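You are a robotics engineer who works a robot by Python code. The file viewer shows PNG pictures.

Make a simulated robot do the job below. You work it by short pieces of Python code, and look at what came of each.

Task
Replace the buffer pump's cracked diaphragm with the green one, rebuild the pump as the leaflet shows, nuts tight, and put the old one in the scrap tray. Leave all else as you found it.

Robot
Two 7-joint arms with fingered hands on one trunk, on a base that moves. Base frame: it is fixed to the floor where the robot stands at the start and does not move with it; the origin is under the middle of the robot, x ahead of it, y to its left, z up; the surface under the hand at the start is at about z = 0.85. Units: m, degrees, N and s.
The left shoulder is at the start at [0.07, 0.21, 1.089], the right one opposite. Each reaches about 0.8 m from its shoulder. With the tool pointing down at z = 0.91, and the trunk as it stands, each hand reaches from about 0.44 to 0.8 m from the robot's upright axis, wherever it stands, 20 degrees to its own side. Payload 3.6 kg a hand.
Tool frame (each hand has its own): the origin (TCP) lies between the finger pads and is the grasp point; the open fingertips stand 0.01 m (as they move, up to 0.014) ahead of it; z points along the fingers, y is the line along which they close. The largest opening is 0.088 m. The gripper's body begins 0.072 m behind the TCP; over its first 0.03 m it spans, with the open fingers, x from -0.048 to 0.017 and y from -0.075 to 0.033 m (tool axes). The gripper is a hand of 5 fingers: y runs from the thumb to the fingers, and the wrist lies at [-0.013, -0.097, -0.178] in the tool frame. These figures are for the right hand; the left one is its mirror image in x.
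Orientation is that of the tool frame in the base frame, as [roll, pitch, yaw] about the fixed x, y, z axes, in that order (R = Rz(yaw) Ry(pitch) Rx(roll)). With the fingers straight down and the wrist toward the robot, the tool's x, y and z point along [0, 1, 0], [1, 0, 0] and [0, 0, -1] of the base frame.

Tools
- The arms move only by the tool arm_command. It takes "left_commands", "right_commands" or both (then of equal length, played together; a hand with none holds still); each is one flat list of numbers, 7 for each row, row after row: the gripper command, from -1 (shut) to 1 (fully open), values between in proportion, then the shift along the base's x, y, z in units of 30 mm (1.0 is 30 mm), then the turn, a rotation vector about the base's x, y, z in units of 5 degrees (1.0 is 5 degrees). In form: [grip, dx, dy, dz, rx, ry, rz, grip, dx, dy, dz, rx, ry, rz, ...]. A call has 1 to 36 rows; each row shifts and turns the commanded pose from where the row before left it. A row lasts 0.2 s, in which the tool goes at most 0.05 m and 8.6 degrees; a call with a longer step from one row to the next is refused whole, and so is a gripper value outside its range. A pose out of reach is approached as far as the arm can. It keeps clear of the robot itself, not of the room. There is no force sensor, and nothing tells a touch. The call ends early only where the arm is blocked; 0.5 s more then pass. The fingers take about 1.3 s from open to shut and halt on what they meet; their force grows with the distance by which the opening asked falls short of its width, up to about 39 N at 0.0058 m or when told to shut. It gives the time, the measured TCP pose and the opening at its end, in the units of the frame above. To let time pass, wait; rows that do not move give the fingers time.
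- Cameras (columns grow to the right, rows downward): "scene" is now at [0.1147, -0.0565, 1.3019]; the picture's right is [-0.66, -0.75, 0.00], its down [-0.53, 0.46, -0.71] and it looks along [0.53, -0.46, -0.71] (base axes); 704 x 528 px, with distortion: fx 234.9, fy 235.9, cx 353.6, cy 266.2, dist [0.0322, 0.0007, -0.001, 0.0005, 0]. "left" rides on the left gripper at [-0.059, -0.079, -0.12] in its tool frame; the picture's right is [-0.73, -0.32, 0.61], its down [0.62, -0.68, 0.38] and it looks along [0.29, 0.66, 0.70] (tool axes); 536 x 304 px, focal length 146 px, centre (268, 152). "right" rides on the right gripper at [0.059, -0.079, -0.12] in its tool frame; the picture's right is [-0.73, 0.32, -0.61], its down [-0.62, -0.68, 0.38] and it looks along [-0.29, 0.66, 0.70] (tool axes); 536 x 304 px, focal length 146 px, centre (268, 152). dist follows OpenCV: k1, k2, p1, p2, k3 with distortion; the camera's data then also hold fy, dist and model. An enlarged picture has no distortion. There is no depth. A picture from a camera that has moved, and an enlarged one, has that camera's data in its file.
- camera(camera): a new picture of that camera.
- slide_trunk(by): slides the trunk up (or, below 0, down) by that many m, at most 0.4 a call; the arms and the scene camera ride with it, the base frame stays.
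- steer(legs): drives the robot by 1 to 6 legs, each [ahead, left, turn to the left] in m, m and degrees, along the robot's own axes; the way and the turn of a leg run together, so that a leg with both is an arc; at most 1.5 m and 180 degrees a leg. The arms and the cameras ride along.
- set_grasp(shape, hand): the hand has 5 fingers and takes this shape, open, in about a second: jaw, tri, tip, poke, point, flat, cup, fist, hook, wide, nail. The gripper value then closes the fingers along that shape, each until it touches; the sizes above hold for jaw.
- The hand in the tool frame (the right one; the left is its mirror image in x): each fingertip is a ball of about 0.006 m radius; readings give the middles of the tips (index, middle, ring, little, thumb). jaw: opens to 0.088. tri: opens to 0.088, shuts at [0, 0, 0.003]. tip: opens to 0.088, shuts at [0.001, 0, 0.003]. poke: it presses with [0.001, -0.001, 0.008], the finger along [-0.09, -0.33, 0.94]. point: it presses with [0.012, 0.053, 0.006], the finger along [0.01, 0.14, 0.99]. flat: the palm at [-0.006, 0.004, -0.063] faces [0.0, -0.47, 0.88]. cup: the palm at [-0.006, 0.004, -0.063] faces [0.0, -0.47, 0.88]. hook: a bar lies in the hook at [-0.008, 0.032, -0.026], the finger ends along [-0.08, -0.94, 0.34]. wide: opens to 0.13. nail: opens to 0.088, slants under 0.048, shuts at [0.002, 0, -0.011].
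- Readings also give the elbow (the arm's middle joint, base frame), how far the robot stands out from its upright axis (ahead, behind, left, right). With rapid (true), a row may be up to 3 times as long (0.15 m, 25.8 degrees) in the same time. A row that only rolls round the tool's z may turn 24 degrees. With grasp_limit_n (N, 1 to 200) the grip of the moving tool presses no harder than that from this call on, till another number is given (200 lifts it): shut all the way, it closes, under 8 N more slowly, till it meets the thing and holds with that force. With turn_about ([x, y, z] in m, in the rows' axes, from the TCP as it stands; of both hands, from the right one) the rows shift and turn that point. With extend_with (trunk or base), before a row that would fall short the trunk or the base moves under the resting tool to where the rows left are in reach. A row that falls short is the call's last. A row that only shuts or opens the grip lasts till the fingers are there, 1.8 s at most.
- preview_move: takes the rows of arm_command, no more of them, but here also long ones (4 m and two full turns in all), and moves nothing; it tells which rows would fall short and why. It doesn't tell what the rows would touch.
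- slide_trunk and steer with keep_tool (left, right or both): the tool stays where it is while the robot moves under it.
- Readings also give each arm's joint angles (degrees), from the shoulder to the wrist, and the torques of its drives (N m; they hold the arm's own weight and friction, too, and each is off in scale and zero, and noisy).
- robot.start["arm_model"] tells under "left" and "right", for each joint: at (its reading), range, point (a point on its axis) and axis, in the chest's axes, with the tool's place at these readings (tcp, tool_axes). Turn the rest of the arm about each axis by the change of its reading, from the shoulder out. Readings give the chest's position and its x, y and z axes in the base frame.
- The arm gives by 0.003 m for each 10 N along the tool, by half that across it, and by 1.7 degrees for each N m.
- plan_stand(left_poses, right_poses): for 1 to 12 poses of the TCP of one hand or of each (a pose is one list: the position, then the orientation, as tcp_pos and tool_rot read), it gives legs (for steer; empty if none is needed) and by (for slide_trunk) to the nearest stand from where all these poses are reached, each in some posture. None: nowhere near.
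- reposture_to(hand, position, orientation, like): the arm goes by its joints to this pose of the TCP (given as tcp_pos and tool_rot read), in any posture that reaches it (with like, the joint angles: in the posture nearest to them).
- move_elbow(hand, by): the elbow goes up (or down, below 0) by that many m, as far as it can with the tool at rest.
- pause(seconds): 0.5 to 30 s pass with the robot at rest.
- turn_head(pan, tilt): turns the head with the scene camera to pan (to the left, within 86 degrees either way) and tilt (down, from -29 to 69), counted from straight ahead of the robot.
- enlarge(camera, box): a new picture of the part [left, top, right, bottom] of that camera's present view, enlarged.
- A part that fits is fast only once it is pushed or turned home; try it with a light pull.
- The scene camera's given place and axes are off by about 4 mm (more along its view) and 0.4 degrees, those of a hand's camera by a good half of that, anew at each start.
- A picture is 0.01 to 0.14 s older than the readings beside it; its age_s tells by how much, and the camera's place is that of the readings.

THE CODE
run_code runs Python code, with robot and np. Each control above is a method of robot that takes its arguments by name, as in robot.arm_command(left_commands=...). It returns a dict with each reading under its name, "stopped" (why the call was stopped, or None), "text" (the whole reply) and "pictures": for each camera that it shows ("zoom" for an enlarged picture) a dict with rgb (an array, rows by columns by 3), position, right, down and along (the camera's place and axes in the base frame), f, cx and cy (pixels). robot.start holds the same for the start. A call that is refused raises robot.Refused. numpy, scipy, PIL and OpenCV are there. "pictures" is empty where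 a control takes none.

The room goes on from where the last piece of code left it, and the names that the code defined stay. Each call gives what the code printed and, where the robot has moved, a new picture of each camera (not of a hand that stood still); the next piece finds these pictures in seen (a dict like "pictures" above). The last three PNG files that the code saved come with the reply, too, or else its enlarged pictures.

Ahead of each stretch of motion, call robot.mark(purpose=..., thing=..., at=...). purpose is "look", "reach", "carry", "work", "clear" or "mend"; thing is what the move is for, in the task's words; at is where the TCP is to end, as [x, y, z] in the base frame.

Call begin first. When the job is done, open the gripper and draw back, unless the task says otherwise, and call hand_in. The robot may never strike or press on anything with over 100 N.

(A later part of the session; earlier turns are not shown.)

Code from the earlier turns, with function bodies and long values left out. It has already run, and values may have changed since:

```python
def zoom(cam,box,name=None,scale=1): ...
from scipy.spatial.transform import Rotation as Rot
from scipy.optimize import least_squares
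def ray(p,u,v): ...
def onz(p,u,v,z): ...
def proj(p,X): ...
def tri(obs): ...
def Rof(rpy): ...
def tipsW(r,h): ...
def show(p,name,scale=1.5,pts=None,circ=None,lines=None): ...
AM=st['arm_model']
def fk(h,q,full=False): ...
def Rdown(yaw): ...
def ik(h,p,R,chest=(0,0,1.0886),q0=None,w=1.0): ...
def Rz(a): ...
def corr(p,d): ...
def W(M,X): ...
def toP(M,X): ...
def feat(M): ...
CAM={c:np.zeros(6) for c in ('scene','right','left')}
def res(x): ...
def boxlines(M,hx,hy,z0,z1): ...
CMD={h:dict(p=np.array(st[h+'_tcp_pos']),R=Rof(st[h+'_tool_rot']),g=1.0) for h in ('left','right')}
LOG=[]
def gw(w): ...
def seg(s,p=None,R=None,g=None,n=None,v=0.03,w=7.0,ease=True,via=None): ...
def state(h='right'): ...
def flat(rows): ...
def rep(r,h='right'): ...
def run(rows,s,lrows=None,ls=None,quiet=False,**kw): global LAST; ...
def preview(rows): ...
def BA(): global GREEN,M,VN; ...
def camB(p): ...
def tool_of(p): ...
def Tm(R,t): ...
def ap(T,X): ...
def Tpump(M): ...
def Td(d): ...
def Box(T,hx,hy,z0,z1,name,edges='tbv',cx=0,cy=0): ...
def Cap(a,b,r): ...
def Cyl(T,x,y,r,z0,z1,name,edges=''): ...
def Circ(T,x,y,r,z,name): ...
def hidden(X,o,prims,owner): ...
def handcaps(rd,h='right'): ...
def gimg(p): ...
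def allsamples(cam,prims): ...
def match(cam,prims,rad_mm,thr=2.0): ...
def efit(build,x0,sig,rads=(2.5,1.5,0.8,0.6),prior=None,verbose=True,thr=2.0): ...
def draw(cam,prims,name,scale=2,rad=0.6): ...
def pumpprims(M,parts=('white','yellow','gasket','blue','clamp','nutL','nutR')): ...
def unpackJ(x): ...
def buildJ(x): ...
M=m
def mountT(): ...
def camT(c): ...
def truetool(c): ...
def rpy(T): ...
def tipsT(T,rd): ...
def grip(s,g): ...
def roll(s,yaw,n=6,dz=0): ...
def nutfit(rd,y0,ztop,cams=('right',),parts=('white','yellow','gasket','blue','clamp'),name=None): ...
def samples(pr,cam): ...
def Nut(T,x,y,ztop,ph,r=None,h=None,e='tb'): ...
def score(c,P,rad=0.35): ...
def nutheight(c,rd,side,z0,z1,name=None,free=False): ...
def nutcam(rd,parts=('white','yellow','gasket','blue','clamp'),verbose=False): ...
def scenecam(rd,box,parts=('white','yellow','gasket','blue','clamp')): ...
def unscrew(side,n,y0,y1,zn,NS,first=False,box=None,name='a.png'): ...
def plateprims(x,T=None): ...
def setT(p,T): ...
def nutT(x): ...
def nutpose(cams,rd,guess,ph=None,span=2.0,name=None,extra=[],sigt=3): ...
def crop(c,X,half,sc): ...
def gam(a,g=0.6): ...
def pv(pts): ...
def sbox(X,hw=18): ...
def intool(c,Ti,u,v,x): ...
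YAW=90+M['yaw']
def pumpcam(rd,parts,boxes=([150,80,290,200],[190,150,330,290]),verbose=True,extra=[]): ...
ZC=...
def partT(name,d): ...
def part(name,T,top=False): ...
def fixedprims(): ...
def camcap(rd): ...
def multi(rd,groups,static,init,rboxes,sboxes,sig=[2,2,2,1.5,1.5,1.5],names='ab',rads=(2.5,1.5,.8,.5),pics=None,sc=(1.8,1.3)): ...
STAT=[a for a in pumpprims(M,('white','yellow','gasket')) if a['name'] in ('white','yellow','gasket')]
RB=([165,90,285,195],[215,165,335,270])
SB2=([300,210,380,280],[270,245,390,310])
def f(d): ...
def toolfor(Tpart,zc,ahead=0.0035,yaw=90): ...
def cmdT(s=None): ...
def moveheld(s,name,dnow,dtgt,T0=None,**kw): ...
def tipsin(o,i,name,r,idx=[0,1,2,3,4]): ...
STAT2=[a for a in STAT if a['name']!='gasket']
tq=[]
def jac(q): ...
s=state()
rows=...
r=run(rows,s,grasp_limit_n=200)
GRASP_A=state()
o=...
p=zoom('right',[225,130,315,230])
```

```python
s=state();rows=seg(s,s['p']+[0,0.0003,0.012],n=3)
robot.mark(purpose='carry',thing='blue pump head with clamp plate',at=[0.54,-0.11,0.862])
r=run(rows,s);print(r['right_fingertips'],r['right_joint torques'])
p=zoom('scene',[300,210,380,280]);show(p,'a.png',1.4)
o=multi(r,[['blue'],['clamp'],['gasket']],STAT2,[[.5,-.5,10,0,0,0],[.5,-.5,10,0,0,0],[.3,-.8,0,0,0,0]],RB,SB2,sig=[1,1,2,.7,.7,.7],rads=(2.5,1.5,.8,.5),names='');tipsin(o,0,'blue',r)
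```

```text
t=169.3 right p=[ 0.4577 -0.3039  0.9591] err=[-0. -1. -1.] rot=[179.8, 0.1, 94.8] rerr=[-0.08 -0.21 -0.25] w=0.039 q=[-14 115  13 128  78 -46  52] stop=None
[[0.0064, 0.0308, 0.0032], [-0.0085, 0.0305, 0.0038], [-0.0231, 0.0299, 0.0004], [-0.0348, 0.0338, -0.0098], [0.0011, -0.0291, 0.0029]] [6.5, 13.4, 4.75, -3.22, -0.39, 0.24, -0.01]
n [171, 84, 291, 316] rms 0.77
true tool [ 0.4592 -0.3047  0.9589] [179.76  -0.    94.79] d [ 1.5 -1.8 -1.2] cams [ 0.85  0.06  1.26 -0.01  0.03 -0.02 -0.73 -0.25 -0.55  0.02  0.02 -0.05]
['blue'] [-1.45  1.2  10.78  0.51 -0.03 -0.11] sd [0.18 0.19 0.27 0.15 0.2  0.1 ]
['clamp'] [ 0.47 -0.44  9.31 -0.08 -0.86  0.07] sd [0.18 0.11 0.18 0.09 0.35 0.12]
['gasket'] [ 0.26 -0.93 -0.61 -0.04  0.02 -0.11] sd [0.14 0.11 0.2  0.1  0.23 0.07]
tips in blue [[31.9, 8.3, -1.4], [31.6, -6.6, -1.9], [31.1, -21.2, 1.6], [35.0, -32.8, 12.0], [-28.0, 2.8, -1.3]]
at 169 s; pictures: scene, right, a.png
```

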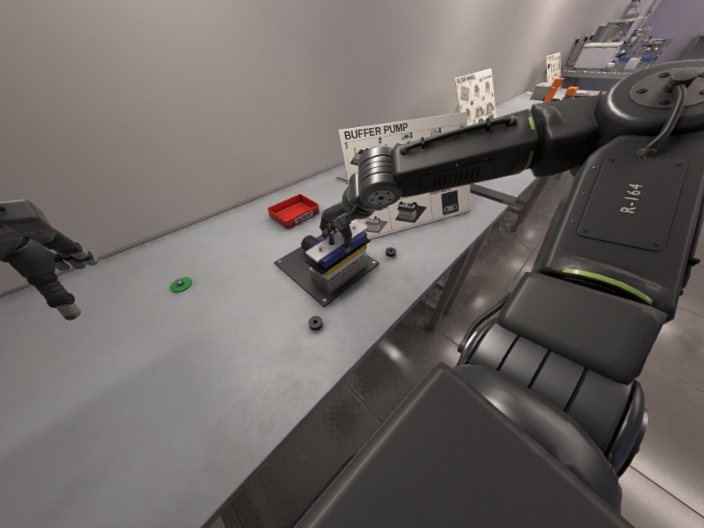

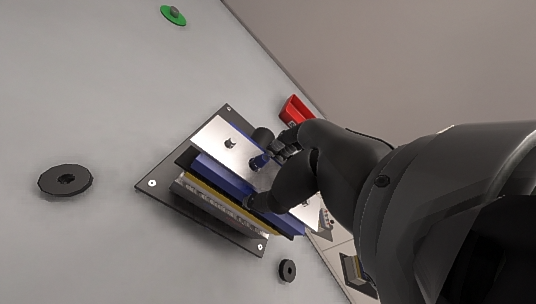

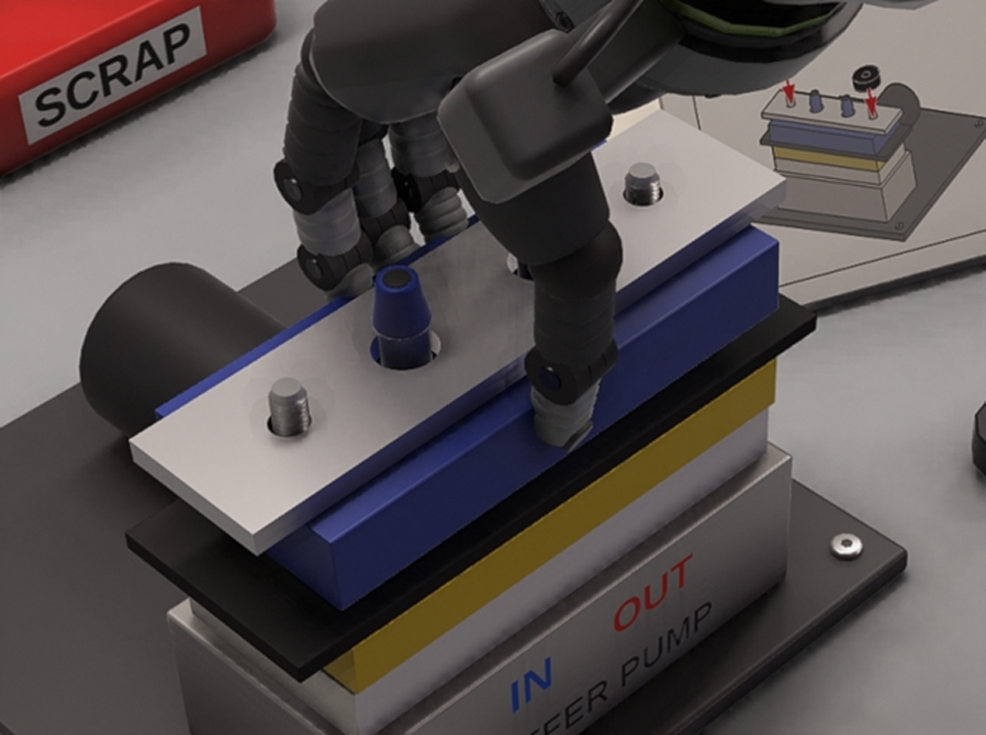

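```python
s=state();rows=seg(s,s['p']+[0,0,0.042],n=7)
r=run(rows,s);print(r['right_fingertips'],r['right_joint torques'])
p=zoom('scene',[295,195,390,280]);show(p,'a.png',1.5)
p=zoom('right',[165,90,335,270]);show(p,'b.png',2.2)
```

```text
t=171.3 right p=[ 0.4596 -0.3035  1.0022] err=[ 1.9 -0.6  0.1] rot=[179.8, 0.1, 94.7] rerr=[-0.08 -0.21 -0.35] w=0.0432 q=[ -9 117  15 126  87 -50  47] stop=None
[[0.0053, 0.0284, 0.0045], [-0.0083, 0.0291, 0.0049], [-0.0241, 0.0291, 0.0003], [-0.0361, 0.0342, -0.0094], [0.0008, -0.0303, 0.0031]] [5.61, 12.76, 4.65, -3.05, -0.33, 0.42, 0.02]
at 171 s; pictures: scene, right, a.png, b.png
```

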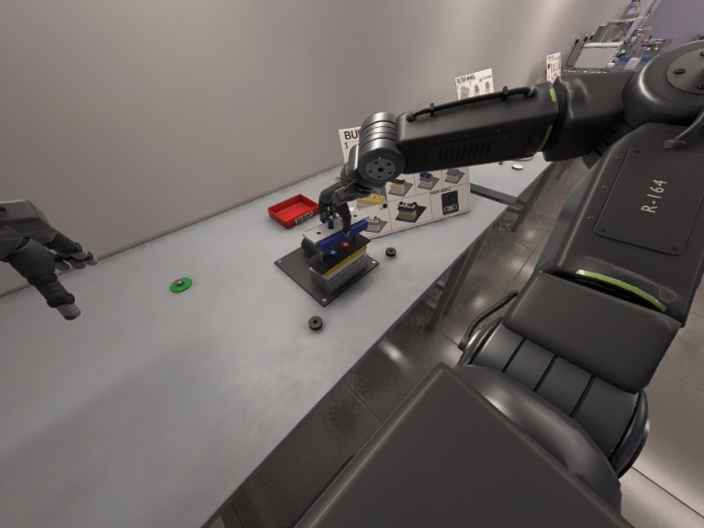

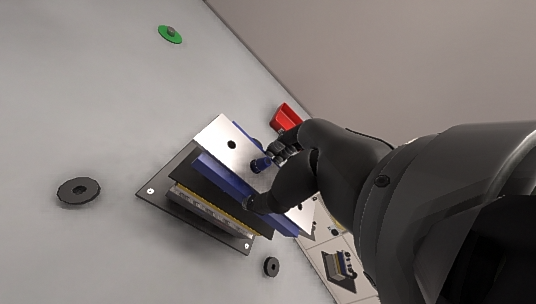

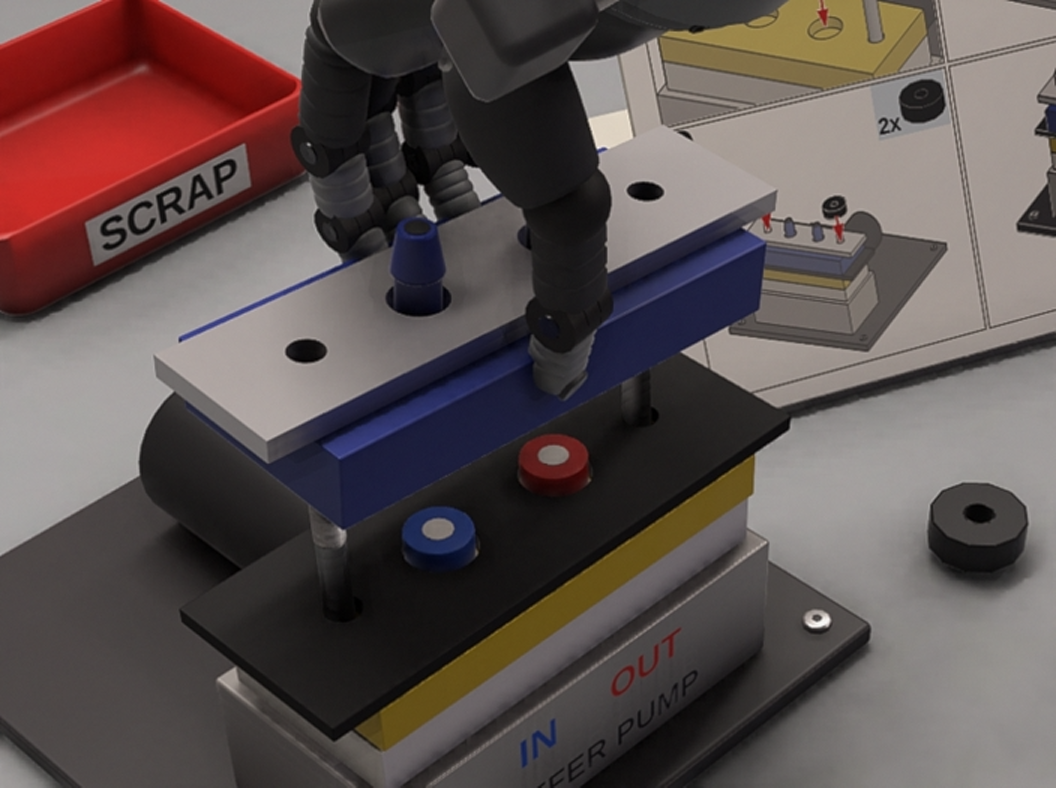

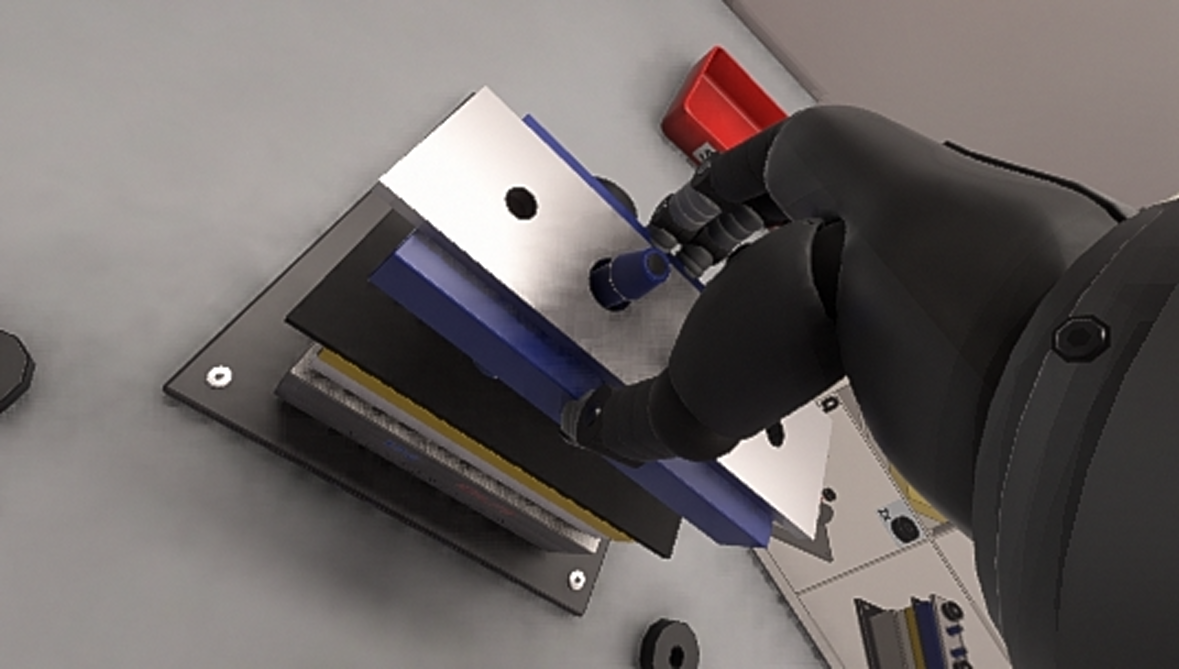

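```python
def corner(name,c):
    hx,hy={'clamp':('cx','cy'),'gasket':('gx','gy')}.get(name,('hx','hy'));z={'white':('zb','zw'),'yellow':('zw','zy'),'gasket':('zy','zg'),'blue':('zg','zh'),'clamp':('zh','zc')}[name]
    return np.array([M[hx]*(1 if c[0]=='B' else -1),M[hy]*(1 if c[1]=='L' else -1),M[z[0 if c[2:]=='u' else 1]]])/1000
def initpart(name,picks,d0):
    def f(d): return np.concatenate([(proj(c,ap(partT(name,d),corner(name,k)))[0]-np.array([u,v])/sc) for c,sc,k,u,v in picks])
    s_=least_squares(f,d0);print(name,'init',s_.x.round(2),'res',np.abs(s_.fun).max().round(1));return s_.x
ca=corr(zoom('scene',[295,195,390,280]),CAM['scene']+[-0.7,-0.3,0,0,0,0]);cb=corr(p,CAM['right'])
dc=initpart('clamp',[(ca,1.5,'BL',155,357),(ca,1.5,'FL',268,443),(ca,1.5,'FR',777,189),(ca,1.5,'BR',667,127),(cb,2.2,'BL',485,86),(cb,2.2,'FL',379,179),(cb,2.2,'FR',812,538)],[0,0,50,0,0,0])
db=initpart('blue',[(ca,1.5,'FL',337,452),(ca,1.5,'FR',765,241),(ca,1.5,'BL',179,333),(ca,1.5,'FLu',345,527),(cb,2.2,'BL',526,114),(cb,2.2,'FLu',368,279),(cb,2.2,'FR',767,547)],[0,0,50,0,0,0])
SB3=([295,195,390,280],[270,245,390,310])
o=multi(r,[['blue'],['clamp'],['gasket']],STAT2,[db,dc,[.3,-.8,0,0,0,0]],RB,SB3,sig=[1,1,1,.7,.7,.7],rads=(1.5,1,.7,.5),names='ab');tipsin(o,0,'blue',r)
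def rel(o,i,a,j,b):
    C=Tm(np.eye(3),[0,0,ZC[b]()/1000]);T=np.linalg.inv(C)@np.linalg.inv(partT(a,o['x'][i]))@partT(b,o['x'][j])@C
    print(b,'rel to',a,(T[:3,3]*1000).round(2),np.degrees(Rot.from_matrix(T[:3,:3]).as_rotvec()).round(2))
rel(o,0,'blue',1,'clamp')
```

```text
clamp init [-0.81 -0.15 47.4   3.54 -0.54 -1.66] res 2.2
blue init [-0.13  0.64 48.16  4.51 -0.36 -1.32] res 2.1
n [192, 119, 408, 338] rms 0.66
true tool [ 0.4599 -0.3038  1.0019] [179.84   0.04  94.7 ] d [ 2.2 -0.9 -0.2] cams [ 0.54 -0.13  0.39 -0.07  0.01  0.01 -0.56 -0.49 -0.96 -0.    0.01 -0.04]
['blue'] [-0.03  0.21 47.99  3.95 -0.68 -1.77] sd [0.17 0.16 0.22 0.14 0.15 0.12]
['clamp'] [-0.25 -0.45 47.78  3.43 -1.2  -1.73] sd [0.17 0.14 0.2  0.08 0.15 0.08]
['gasket'] [ 0.41 -1.   -0.73 -0.09  0.16 -0.15] sd [0.13 0.12 0.18 0.08 0.18 0.07]
tips in blue [[28.7, 10.0, 2.1], [29.8, -3.6, 2.7], [30.3, -19.0, 8.4], [35.9, -30.1, 18.8], [-29.8, 3.9, 4.4]]
clamp rel to blue [-0.07  0.2  -0.19] [-0.51 -0.53  0.06]
at 171 s; pictures: a.png, b.png
```

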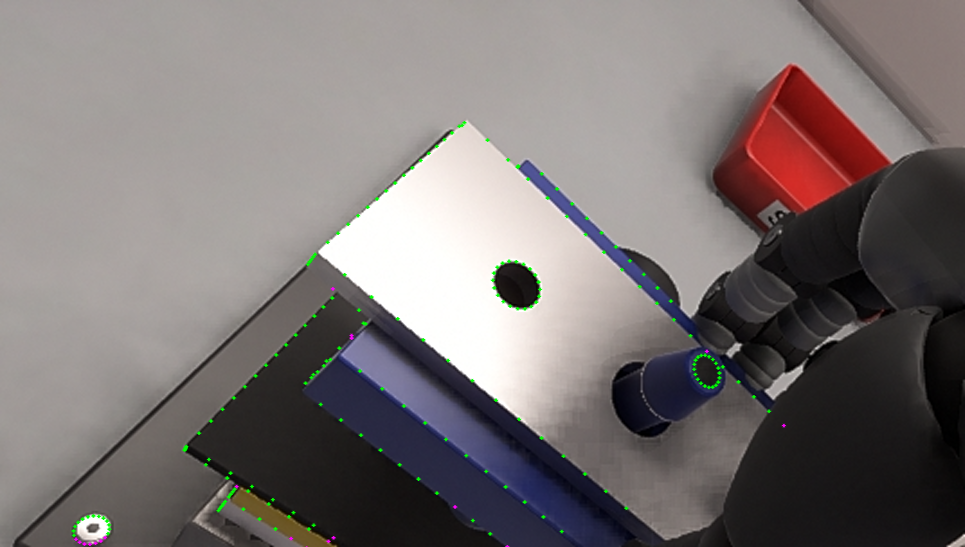

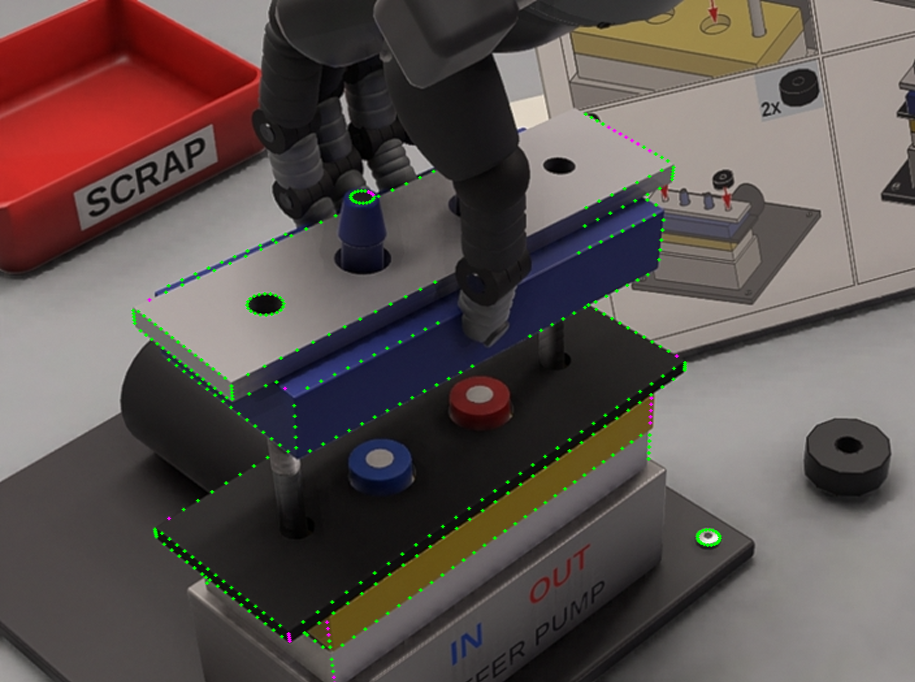

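```python
dn=o['x'][0].copy();dn[3]=3.7;dn[4]=-0.9;T0=cmdT();s=state()
tA=toP(M,[0.538,-0.112,0])[0];print(tA)
rows=moveheld(s,'blue',dn,[0,3,56,0,0,-1.77],T0,n=2)
T=partT('blue',[tA[0],tA[1],-79,0,0,-1.77])@np.linalg.inv(partT('blue',dn))@T0
rows+=seg(s,T[:3,3],T[:3,:3],via=[[s['p'][0]+0.02,-0.2,s['p'][2]+0.012],[T[0,3],T[1,3],s['p'][2]+0.015],[T[0,3],T[1,3],0.97]],v=0.026)
P_=np.cumsum(np.array(rows)[:,1:4]*0.03,0)+CMD['right']['p'];print(P_.round(3));preview(rows)
```

```text
[ 94.2057 188.5225   0.    ]
[[ 0.458 -0.301  1.006]
 [ 0.458 -0.3    1.01 ]
 [ 0.46  -0.29   1.011]
 [ 0.463 -0.277  1.012]
 [ 0.467 -0.261  1.014]
 [ 0.473 -0.242  1.015]
 [ 0.481 -0.221  1.016]
 [ 0.49  -0.2    1.015]
 [ 0.499 -0.177  1.013]
 [ 0.51  -0.155  1.007]
 [ 0.52  -0.136  0.995]
 [ 0.528 -0.121  0.978]
 [ 0.533 -0.113  0.956]
 [ 0.535 -0.109  0.935]
 [ 0.536 -0.107  0.915]
 [ 0.536 -0.107  0.898]
 [ 0.536 -0.107  0.885]
 [ 0.536 -0.107  0.875]]
right hand would fall short: row 18 (row 18: joint 1, 2 at its end (1 is at the shoulder); short by 0.011 m and 0.0 degrees; another posture of the arm reaches the last pose; with extend_with the robot looks for a place from which the rows are in reach)
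right fingertips at the last pose, as now bent (base frame): [[0.564, -0.101, 0.87], [0.566, -0.115, 0.871], [0.567, -0.13, 0.876], [0.573, -0.141, 0.887], [0.506, -0.11, 0.872]]
at 171 s; pictures: scene
```

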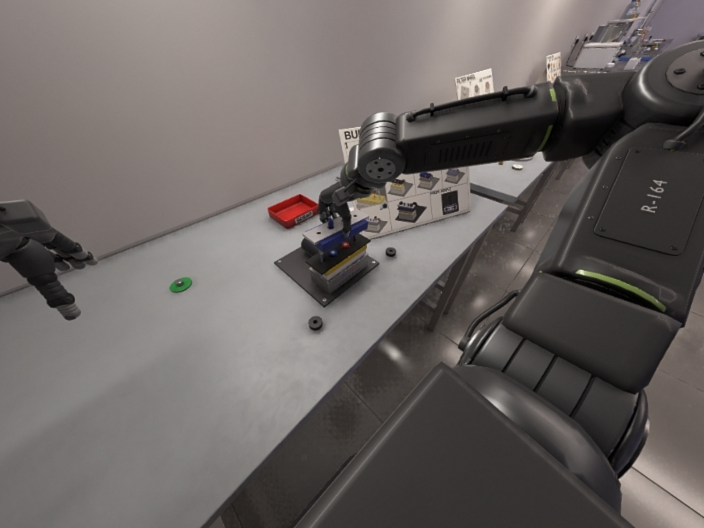

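```python
for tx,ty in [(0.522,-0.116),(0.515,-0.118),(0.505,-0.118)]:
    s=state();tA=toP(M,[tx,ty,0])[0]
    rows=moveheld(s,'blue',dn,[0,3,56,0,0,-1.77],T0,n=2)
    T=partT('blue',[tA[0],tA[1],-79,0,0,-1.77])@np.linalg.inv(partT('blue',dn))@T0
    rows+=seg(s,T[:3,3],T[:3,:3],via=[[s['p'][0]+0.02,-0.2,s['p'][2]+0.012],[T[0,3],T[1,3],s['p'][2]+0.015],[T[0,3],T[1,3],0.97]],v=0.026)
    txt=robot.preview_move(right_commands=flat(rows+[[s['g'],0.1,0,-0.5,0,0,0]]))['text'];print(tx,txt[:150])
    if txt.startswith('every'): break
else: raise RuntimeError
robot.mark(purpose='carry',thing='blue pump head with clamp plate',at=[float(a) for a in s['p']])
r=run(rows,s);print(r['right_fingertips'],r['right_joint torques'])
RB=([165,90,285,195],[215,165,335,270])
def sboxes(X): return (sbox(X,48),[270,225,390,310])
oA=multi(r,[['blue'],['clamp']],STAT2+part('gasket',partT('gasket',[.4,-1,0,0,0,0])),[[tA[0],tA[1],-80,0,0,-1.77],[tA[0],tA[1],-80,0,0,-1.77]],RB,sboxes(s['p']),sig=[2,2,2,1.5,1.5,1.5],rads=(3,2,1.2,.7,.5),names='ab');tipsin(oA,0,'blue',r);rel(oA,0,'blue',1,'clamp')
```

```text
0.522 right hand would fall short: row 19 (row 19: joint 1, 2 at its end (1 is at the shoulder); short by 0.006 m and 0.0 degrees; another posture of the ar
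0.515 every row is in reach
right fingertips at the last pose, as now bent (base frame): [[0.544, -0.107, 0.855], [0.546, -0.121, 0.856], [0.547, -0.136, 0.
t=175.3 right p=[ 0.514  -0.1143  0.8725] err=[ 0.9 -1.4 -2.3] rot=[-179.4, 3.5, 94.7] rerr=[ 0.21 -0.36 -0.36] w=0.0448 q=[-64 147  52 118  58 -58  91] stop=None
[[0.0056, 0.0293, 0.0022], [-0.0083, 0.0291, 0.0049], [-0.0229, 0.0288, -0.0002], [-0.0364, 0.03, -0.0099], [0.001, -0.0314, 0.0034]] [10.71, 0.94, 4.48, -1.62, -0.48, -0.04, 0.04]
n [119, 32, 139, 329] rms 0.76
true tool [ 0.5135 -0.1157  0.8742] [-179.45    3.4    94.75] d [ 0.4 -2.8 -0.6] cams [ 0.6   0.41  0.65 -0.01  0.03 -0.02  0.01 -0.7  -1.16  0.01 -0.06 -0.03]
['blue'] [ 67.85 182.79 -78.25  -0.46   0.23  -2.84] sd [0.35 0.2  0.45 0.32 0.24 0.24]
['clamp'] [ 68.1  182.42 -79.81   2.36  -0.53  -1.74] sd [0.33 0.18 0.37 0.16 0.26 0.14]
tips in blue [[30.4, 11.0, 3.5], [30.9, -3.0, 1.5], [31.3, -17.3, 7.4], [33.2, -30.2, 17.8], [-30.0, 3.4, 2.9]]
clamp rel to blue [ 0.23 -0.46 -1.57] [ 2.83 -0.7   1.11]
at 175 s; pictures: scene, right, a.png, b.png
```

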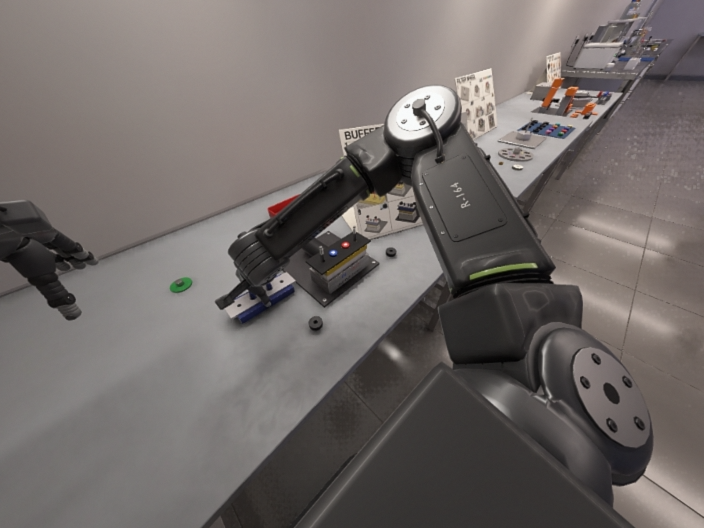

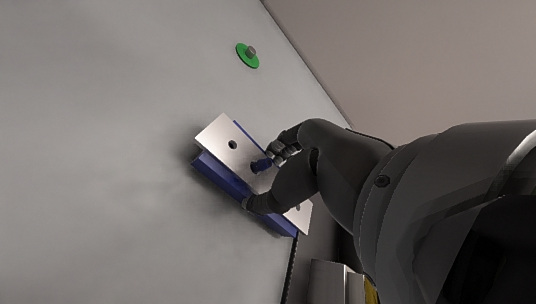

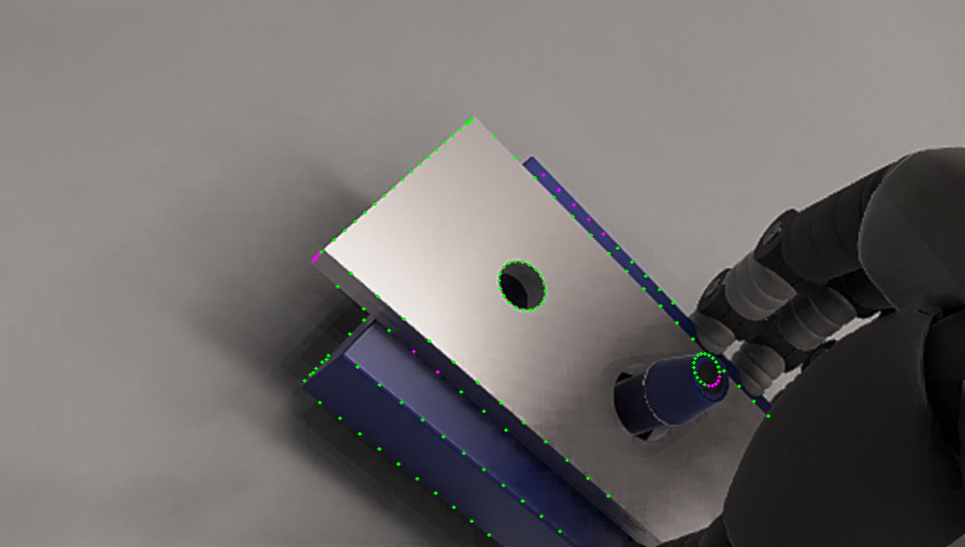

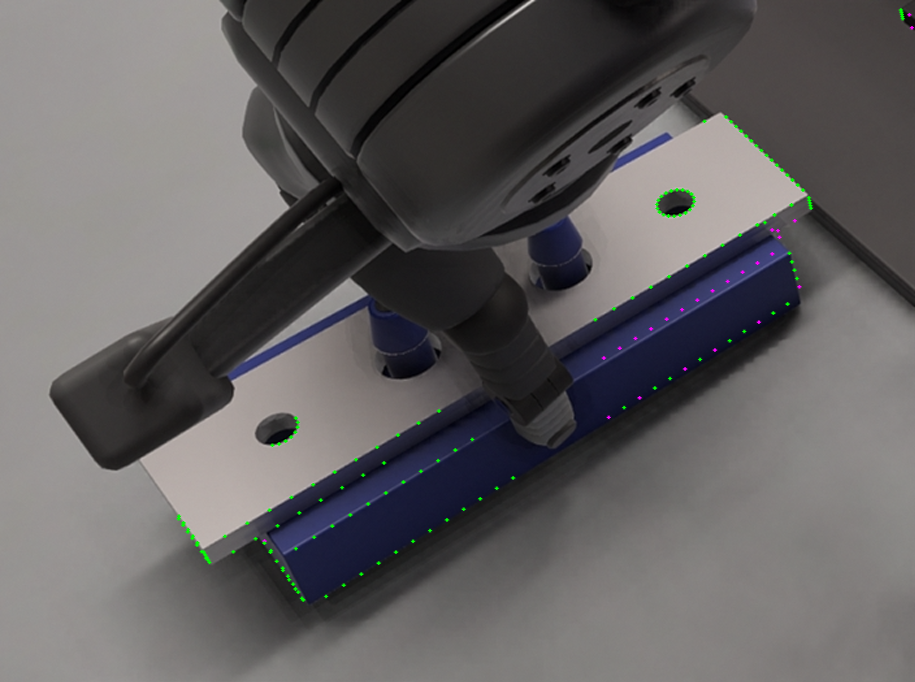

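```python
s=state();rows=seg(s,s['p']+[0,0,-0.0058],Rot.from_euler('x',-1,degrees=True).as_matrix()@s['R'],n=3)+grip(s,gw(0.068))
r=run(rows,s);PUT_A=state()
dA=oA['x'][1]*[1,1,0,0,0,1]+[0,0,-85,0,0,0]
GST=STAT2+part('gasket',partT('gasket',[.4,-1,0,0,0,0]))
oA=multi(r,[['blue'],['clamp']],GST,[dA,dA],RB,sboxes(s['p']),sig=[1.5,1.5,1.5,.1,.1,1],rads=(2,1.2,.7,.5),names='b');tipsin(oA,0,'blue',r);rel(oA,0,'blue',1,'clamp')
p=zoom('scene',[305,228,375,280]);show(p,'a.png',1.4);cV=setT(p,camT(oA['cams'][2]))
```

```text
t=177.4 right p=[ 0.5134 -0.115   0.8698] err=[ 0.3 -2.1  0.8] rot=[-179.2, 4.5, 94.7] rerr=[ 0.2  -0.25 -0.37] w=0.0691 q=[-66 146  54 118  57 -60  90] stop=None
n [156, 42, 180, 360] rms 0.73
true tool [ 0.5134 -0.1161  0.8707] [-179.37    4.49   94.64] d [ 0.3 -3.2  1.7] cams [ 1.04  1.65 -0.   -0.02  0.05  0.01 -0.14 -0.85 -1.02 -0.   -0.04 -0.02]
['blue'] [ 68.47 181.71 -84.4   -0.01   0.01  -2.04] sd [0.3  0.19 0.37 0.09 0.09 0.11]
['clamp'] [ 68.   181.96 -83.89  -0.06   0.02  -1.9 ] sd [0.27 0.18 0.32 0.09 0.09 0.09]
tips in blue [[40.7, 10.8, 3.8], [40.7, -2.4, 5.8], [42.6, -17.3, 10.5], [42.5, -29.7, 23.1], [-41.0, 2.4, 6.9]]
clamp rel to blue [-0.49  0.23  0.51] [-0.05  0.02  0.14]
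at 177 s; pictures: scene, right, b.png, a.png
```

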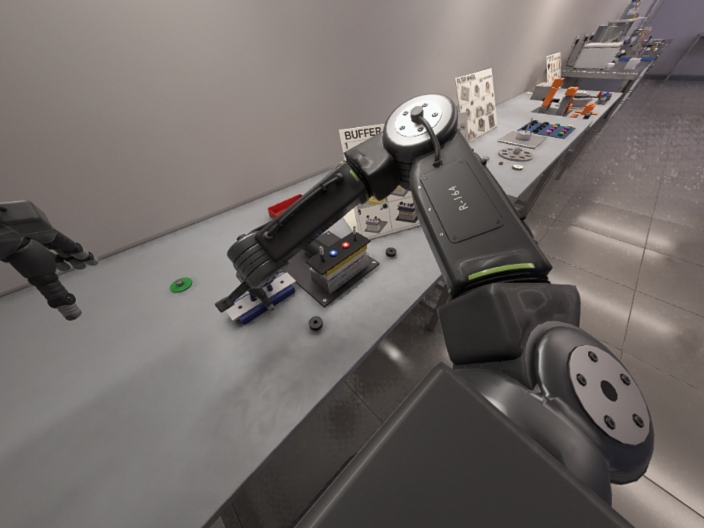

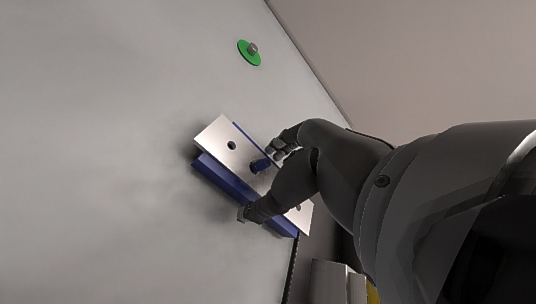

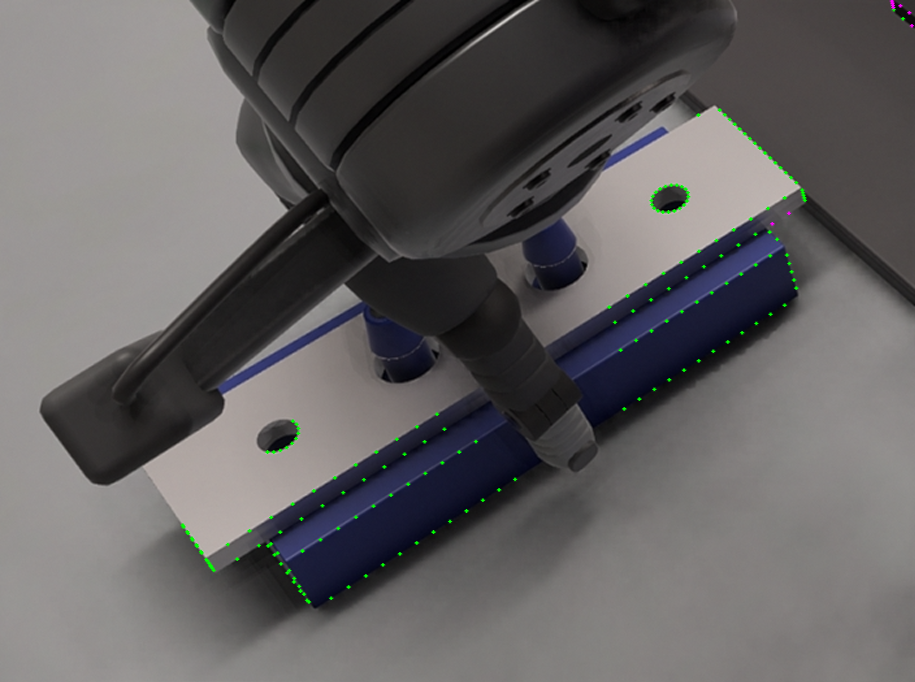

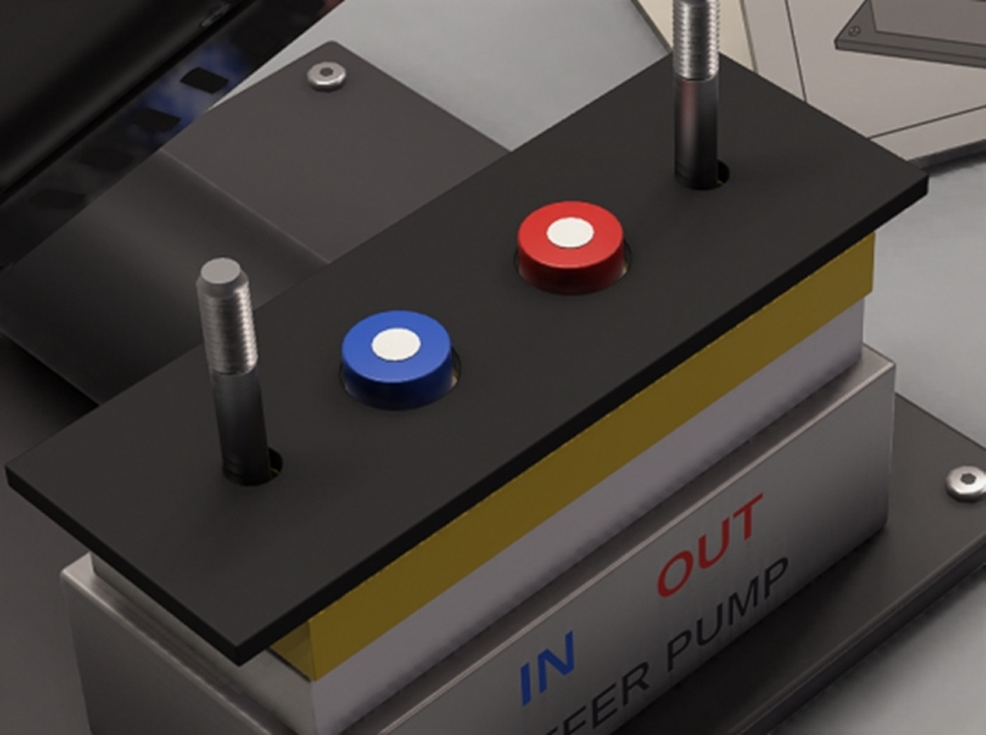

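```python
DA=oA['x'][0].copy();ZT=0.8522
print([toP(M,onz(cV,u/1.4,v/1.4,z))[0].round(1) for z in (0.941,0.943) for u,v in [(396,344),(570,232)]])
Wst=[a for a in STAT if a['name']=='white']
def valves(T,zv,rv=8.0): return [a for y in (-M['n'],M['n']) for a in (Cyl(T,0,y,rv,M['zy'],zv,'valve','t'),Circ(T,0,y,3.5,zv,'dot'))]
Tp=Tpump(M);fx=fixedprims()
x,sd=efit(lambda x:[(cV,fx+Wst+part('yellow',partT('yellow',[x[0],x[1],0,0,0,x[2]]))+part('gasket',partT('gasket',[x[3],x[4],0,0,0,x[5]]))+valves(partT('yellow',[x[0],x[1],0,0,0,x[2]]),x[6],x[7]))],[.3,-1,0,.4,-1,0,942,8],[1,1,.5,1,1,.5,2,1],rads=(2,1.2,.7,.4));print(x.round(2),sd.round(2))
ZV,RV=x[6:8]
for p in ([.42,-.075],[.425,-.085]):
    pv([([.5,-.15,0.97],95),([.46,-.308,1.0],95),([p[0],p[1],0.995],95),([p[0],p[1],0.858],95)])
pv([([.5,-.15,0.97],95),([.46,-.308,1.0],95),([.37,-.56,0.995],95),([.37,-.56,0.858],95)])
```

```text
[array([  1.5,  18.2, 941. ]), array([  1.4, -21.7, 941. ]), array([ -0.3,  19.6, 943. ]), array([ -0.3, -20.1, 943. ])]
n [293] rms 0.8
[  0.24  -0.75  -0.14   0.26  -0.95  -0.14 941.84   8.86] [0.05 0.09 0.07 0.04 0.05 0.05 0.09 0.05]
([0.42, -0.075, 0.858], 95) 15 right hand would fall short: row 15 (row 15: joint 1, 2 at its end (1 is at the shoulder); short by 0.019 m and 0.0 degrees; another posture of the arm reaches the last pose; with extend_with the robot looks for a place from which the rows are in reach)
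([0.425, -0.085, 0.858], 95) 15 every row is in reach
([0.37, -0.56, 0.858], 95) 16 every row is in reach
at 177 s; pictures: scene
```

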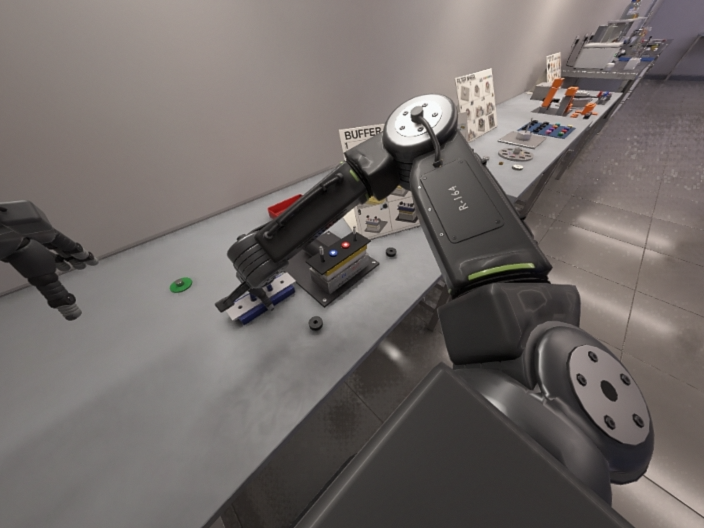

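```python
CH=np.array([0.003,-0.004,1.089])
def ikq(p,R,qref,wq=0.05):
    lo,hi=np.array(AM['right']['range']).T;qref=np.array(qref,float)
    def f(q):
        a,b=fk('right',q);return np.r_[(a+CH-np.array(p))*1000,Rot.from_matrix(b@R.T).as_rotvec()*200,wq*0.1*(q-qref)]
    s_=least_squares(f,np.clip(qref,lo+3.1,hi-3.1),bounds=(lo+3,hi-3));return s_.x,np.linalg.norm(s_.fun[:6])
def jpath(qa,qb,n=8):
    print(' from',np.round(qa),'to',np.round(qb))
    for t in np.linspace(0,1,n+1)[1:-1:1]:
        a,b=fk('right',qa*(1-t)+qb*t);print('   ',(a+CH).round(3),'tilt',round(np.degrees(np.arccos(-b[2,2]))),end=';')
    print()
qp=np.array([-9,116,15,126,87,-50,46.])
qr,e=ikq([.37,-.56,0.93],Rdown(95),[-20,85,20,100,90,-65,0]);print(qr.round(),e)
for ref in ([60,75,-60,125,70,-70,45],[110,80,-95,125,78,-73,41],[140,75,-125,125,80,-60,45]):
    q2,e=ikq([.46,-.308,1.0],Rdown(95),ref);print('e',round(e,2));jpath(qr,q2,6)
qt,e=ikq([.765,-.37,0.95],Rot.from_euler('y',-15,degrees=True).as_matrix()@Rdown(85),[85,25,-70,40,60,-60,10]);print('tray',e);jpath(qp,qt,6)
qg,e=ikq([.69,.011,0.95],Rdown(100),[90,5,-90,52,60,-60,45]);print('green',e);jpath(qg,qp,6)
ql,e=ikq([.43,-.10,0.93],Rdown(95),[-55,145,45,130,60,-60,90]);jpath(ql,q2,6)
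```

```text
[-38.  65.  62. 102.  84. -78. -15.] 0.0006176829803317036
e 0.0
 from [-38.  65.  62. 102.  84. -78. -15.] to [ 80.  80. -61. 125.  76. -78.  40.]
    [ 0.422 -0.487  0.932] tilt 5;    [ 0.456 -0.421  0.948] tilt 6;    [ 0.472 -0.368  0.967] tilt 5;    [ 0.475 -0.332  0.983] tilt 3;    [ 0.47  -0.313  0.994] tilt 1;
e 0.0
 from [-38.  65.  62. 102.  84. -78. -15.] to [111.  81. -94. 125.  78. -73.  41.]
    [ 0.434 -0.472  0.932] tilt 6;    [ 0.472 -0.394  0.953] tilt 7;    [ 0.486 -0.338  0.975] tilt 5;    [ 0.485 -0.308  0.991] tilt 2;    [ 0.475 -0.302  0.999] tilt 0;
e 0.0
 from [-38.  65.  62. 102.  84. -78. -15.] to [ 140.   79. -127.  125.   80.  -67.   43.]
    [ 0.445 -0.456  0.93 ] tilt 7;    [ 0.487 -0.364  0.956] tilt 8;    [ 0.498 -0.303  0.981] tilt 5;    [ 0.492 -0.281  0.996] tilt 2;    [ 0.478 -0.289  1.002] tilt 1;
tray 0.00026805826689039157
 from [ -9. 116.  15. 126.  87. -50.  46.] to [ 81.  36. -65.  43.  61. -47.  13.]
    [ 0.502 -0.412  1.025] tilt 12;    [ 0.533 -0.49   0.998] tilt 20;    [ 0.577 -0.513  0.946] tilt 23;    [ 0.639 -0.485  0.904] tilt 23;    [ 0.707 -0.428  0.901] tilt 18;
green 0.00011598035078665234
 from [ 92.   5. -87.  52.  66. -65.  42.] to [ -9. 116.  15. 126.  87. -50.  46.]
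    [ 0.67  -0.077  0.88 ] tilt 22;    [ 0.638 -0.202  0.851] tilt 34;    [ 0.585 -0.33   0.865] tilt 35;    [ 0.528 -0.408  0.923] tilt 27;    [ 0.489 -0.396  0.988] tilt 15;
 from [-51. 143.  53. 136.  63. -61. 101.] to [ 140.   79. -127.  125.   80.  -67.   43.]
    [ 0.465 -0.284  1.005] tilt 13;    [ 0.428 -0.407  1.034] tilt 11;    [ 0.404 -0.437  1.003] tilt 8;    [ 0.421 -0.393  0.973] tilt 14;    [ 0.447 -0.33   0.975] tilt 12;
at 177 s; pictures: none, as the robot has not moved
```

```python
pY=W(M,[0.2,1.8,927.6])[0];OFF=np.array([0.0010,-0.0014,-0.0005])
s=state();p0=s['p'].copy()
rows=seg(s,[pY[0],pY[1],0.995],Rdown(YAW+0.3),via=[p0+[0,0,0.13],[0.50,-0.14,1.02],[0.462,-0.25,1.015]],v=0.028)
preview(rows)
robot.mark(purpose='reach',thing='yellow valve plate with valves and gasket',at=[float(a) for a in pY])
r=run(rows,s)
r=robot.set_grasp(shape='tri',hand='right');CMD['right']['g']=1.0
s=state();s['g']=gw(0.072);rows=seg(s,pY-OFF,n=6)
r=run(rows,s);print(r['right_fingertips'])
_part0=part
def part(name,T,top=False):
    P=_part0(name,T)
    if name=='yellow': P+=valves(T,ZV,RV)
    return P
o=multi(r,[['yellow'],['gasket']],Wst,[[.24,-.75,0,0,0,-.14],[.26,-.95,0,0,0,-.14]],RB,SB2,sig=[.5,.5,.1,.1,.1,.3],rads=(2,1.3,.8,.5),names='ab');tipsin(o,0,'yellow',r)
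```

```text
every row is in reach
right fingertips at the last pose, as now bent (base frame): [[0.5, -0.299, 0.991], [0.501, -0.313, 0.992], [0.503, -0.328, 0.995], [0.504, -0.34, 1.007], [0.419, -0.311, 0.992]]
t=180.7 right p=[ 0.4592 -0.3076  0.9956] err=[-0.6 -1.7  0.6] rot=[179.8, 0.0, 94.7] rerr=[ 0.02 -0.2  -0.35] w=0.0684 q=[-38 101  51 126  79 -67  44] stop=None
t=183.4 right p=[ 0.4603 -0.3049  0.9295] err=[ 1.5 -0.4  1.4] rot=[179.8, 0.0, 94.6] rerr=[ 0.02 -0.2  -0.45] w=0.0757 q=[-48 100  48 129  68 -60  50] stop=None
[[0.0075, 0.039, 0.005], [-0.007, 0.0419, 0.0026], [-0.0207, -0.0058, -0.0463], [-0.0293, -0.0068, -0.0506], [0.0003, -0.0439, 0.0026]]
n [182, 75, 231, 279] rms 0.77
true tool [ 0.4603 -0.3053  0.9299] [179.75  -0.07  94.66] d [ 1.5 -0.9  1.8] cams [ 0.8   0.41  1.17 -0.04  0.09 -0.02 -0.14  0.   -0.26  0.03 -0.01  0.03]
['yellow'] [ 0.36 -0.33  0.06 -0.05  0.04  0.29] sd [0.1  0.1  0.09 0.09 0.1  0.1 ]
['gasket'] [ 0.97 -0.61 -0.14  0.03  0.04 -0.01] sd [0.09 0.07 0.08 0.06 0.09 0.07]
tips in yellow [[39.4, 9.9, 0.3], [42.2, -4.7, 2.7], [-5.8, -18.1, 51.3], [-6.9, -26.7, 55.6], [-43.5, 3.2, 2.2]]
at 183 s; pictures: scene, right, a.png, b.png
```

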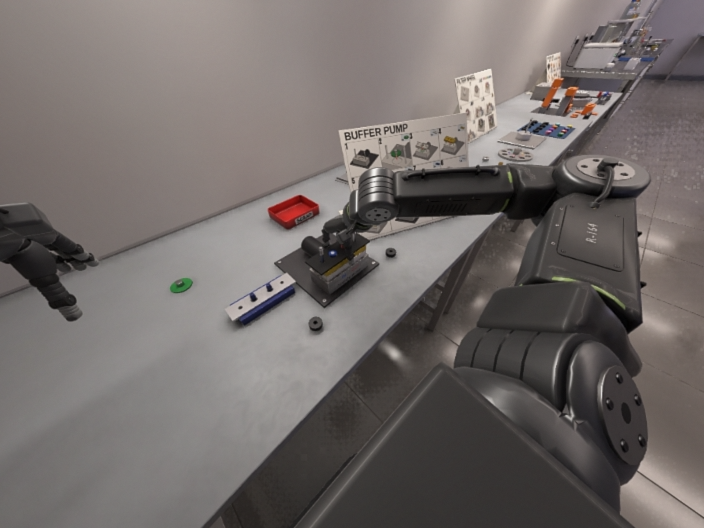

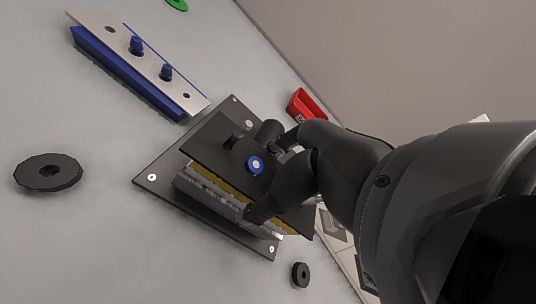

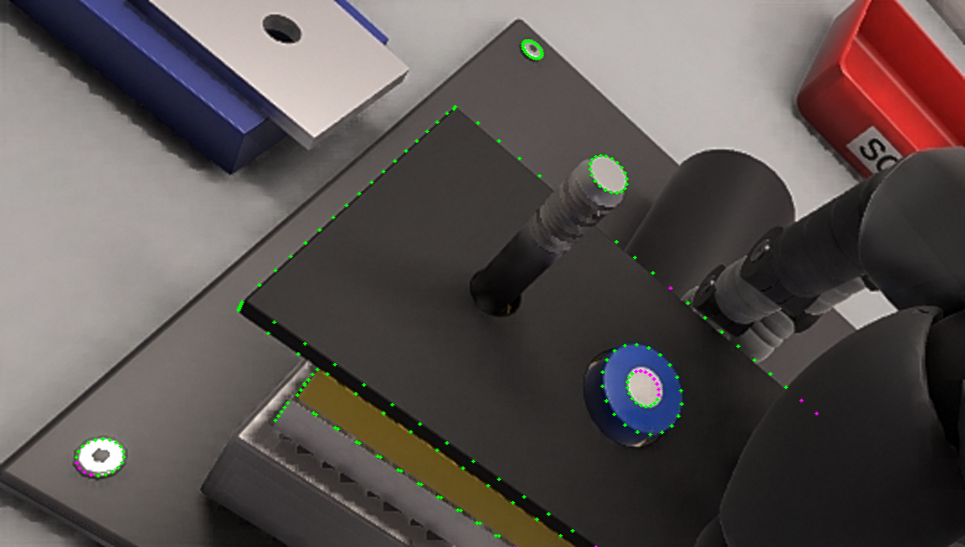

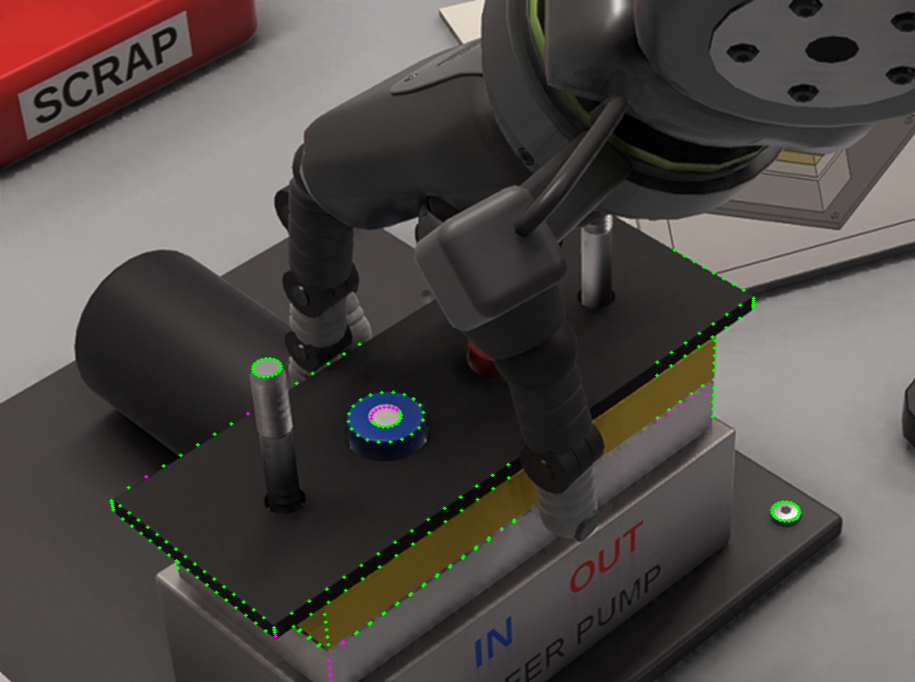

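```python
s=state();rows=seg(s,s['p']+[0,-0.0012,-0.0024],n=1)+[[s['g'],0,0,0,0,0,0]]+grip(s,-1)+[[-1,0,0,0,0,0,0]]*2
r=run(rows,s);print(r['right_fingertips'],r['right_joint torques']);GRASP_Y=state()
o=multi(r,[['yellow'],['gasket']],Wst,o['x'],RB,SB2,sig=[1,1,.5,.5,.5,.5],rads=(2,1.3,.8,.5),names='');tipsin(o,0,'yellow',r,[0,1,4])
p=zoom('scene',[310,222,375,276]);show(p,'a.png',1.4)
p=zoom('right',[215,130,315,240]);show(p,'c.png',2)
```

```text
t=185.9 right p=[ 0.4596 -0.3061  0.9264] err=[ 0.8 -0.4  0.7] rot=[179.7, -0.1, 94.9] rerr=[ 0.13 -0.29 -0.15] w=0.0339 q=[-48  99  48 129  67 -59  49] stop=None
[[0.0055, 0.0285, 0.0032], [-0.0087, 0.0301, 0.003], [-0.0207, -0.0058, -0.0522], [-0.0293, -0.0056, -0.057], [-0.0005, -0.0279, 0.0031]] [5.22, 7.64, 4.21, -1.99, -0.63, -0.01, -0.04]
n [161, 63, 222, 263] rms 0.69
true tool [ 0.4594 -0.306   0.9262] [179.66  -0.1   94.93] d [ 0.7 -0.3  0.5] cams [-0.05  0.02 -0.09  0.01  0.06  0.05 -0.17 -0.07 -0.27  0.01 -0.01  0.01]
['yellow'] [ 0.03 -0.43  0.3  -0.18  0.4   0.24] sd [0.13 0.13 0.2  0.17 0.32 0.11]
['gasket'] [ 1.   -0.85 -0.63  0.08  0.51 -0.24] sd [0.11 0.08 0.14 0.08 0.16 0.07]
tips in yellow [[28.4, 7.6, -1.7], [29.9, -6.6, -1.5], [-28.0, 1.7, -2.3]]
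at 186 s; pictures: scene, right, a.png, c.png
```

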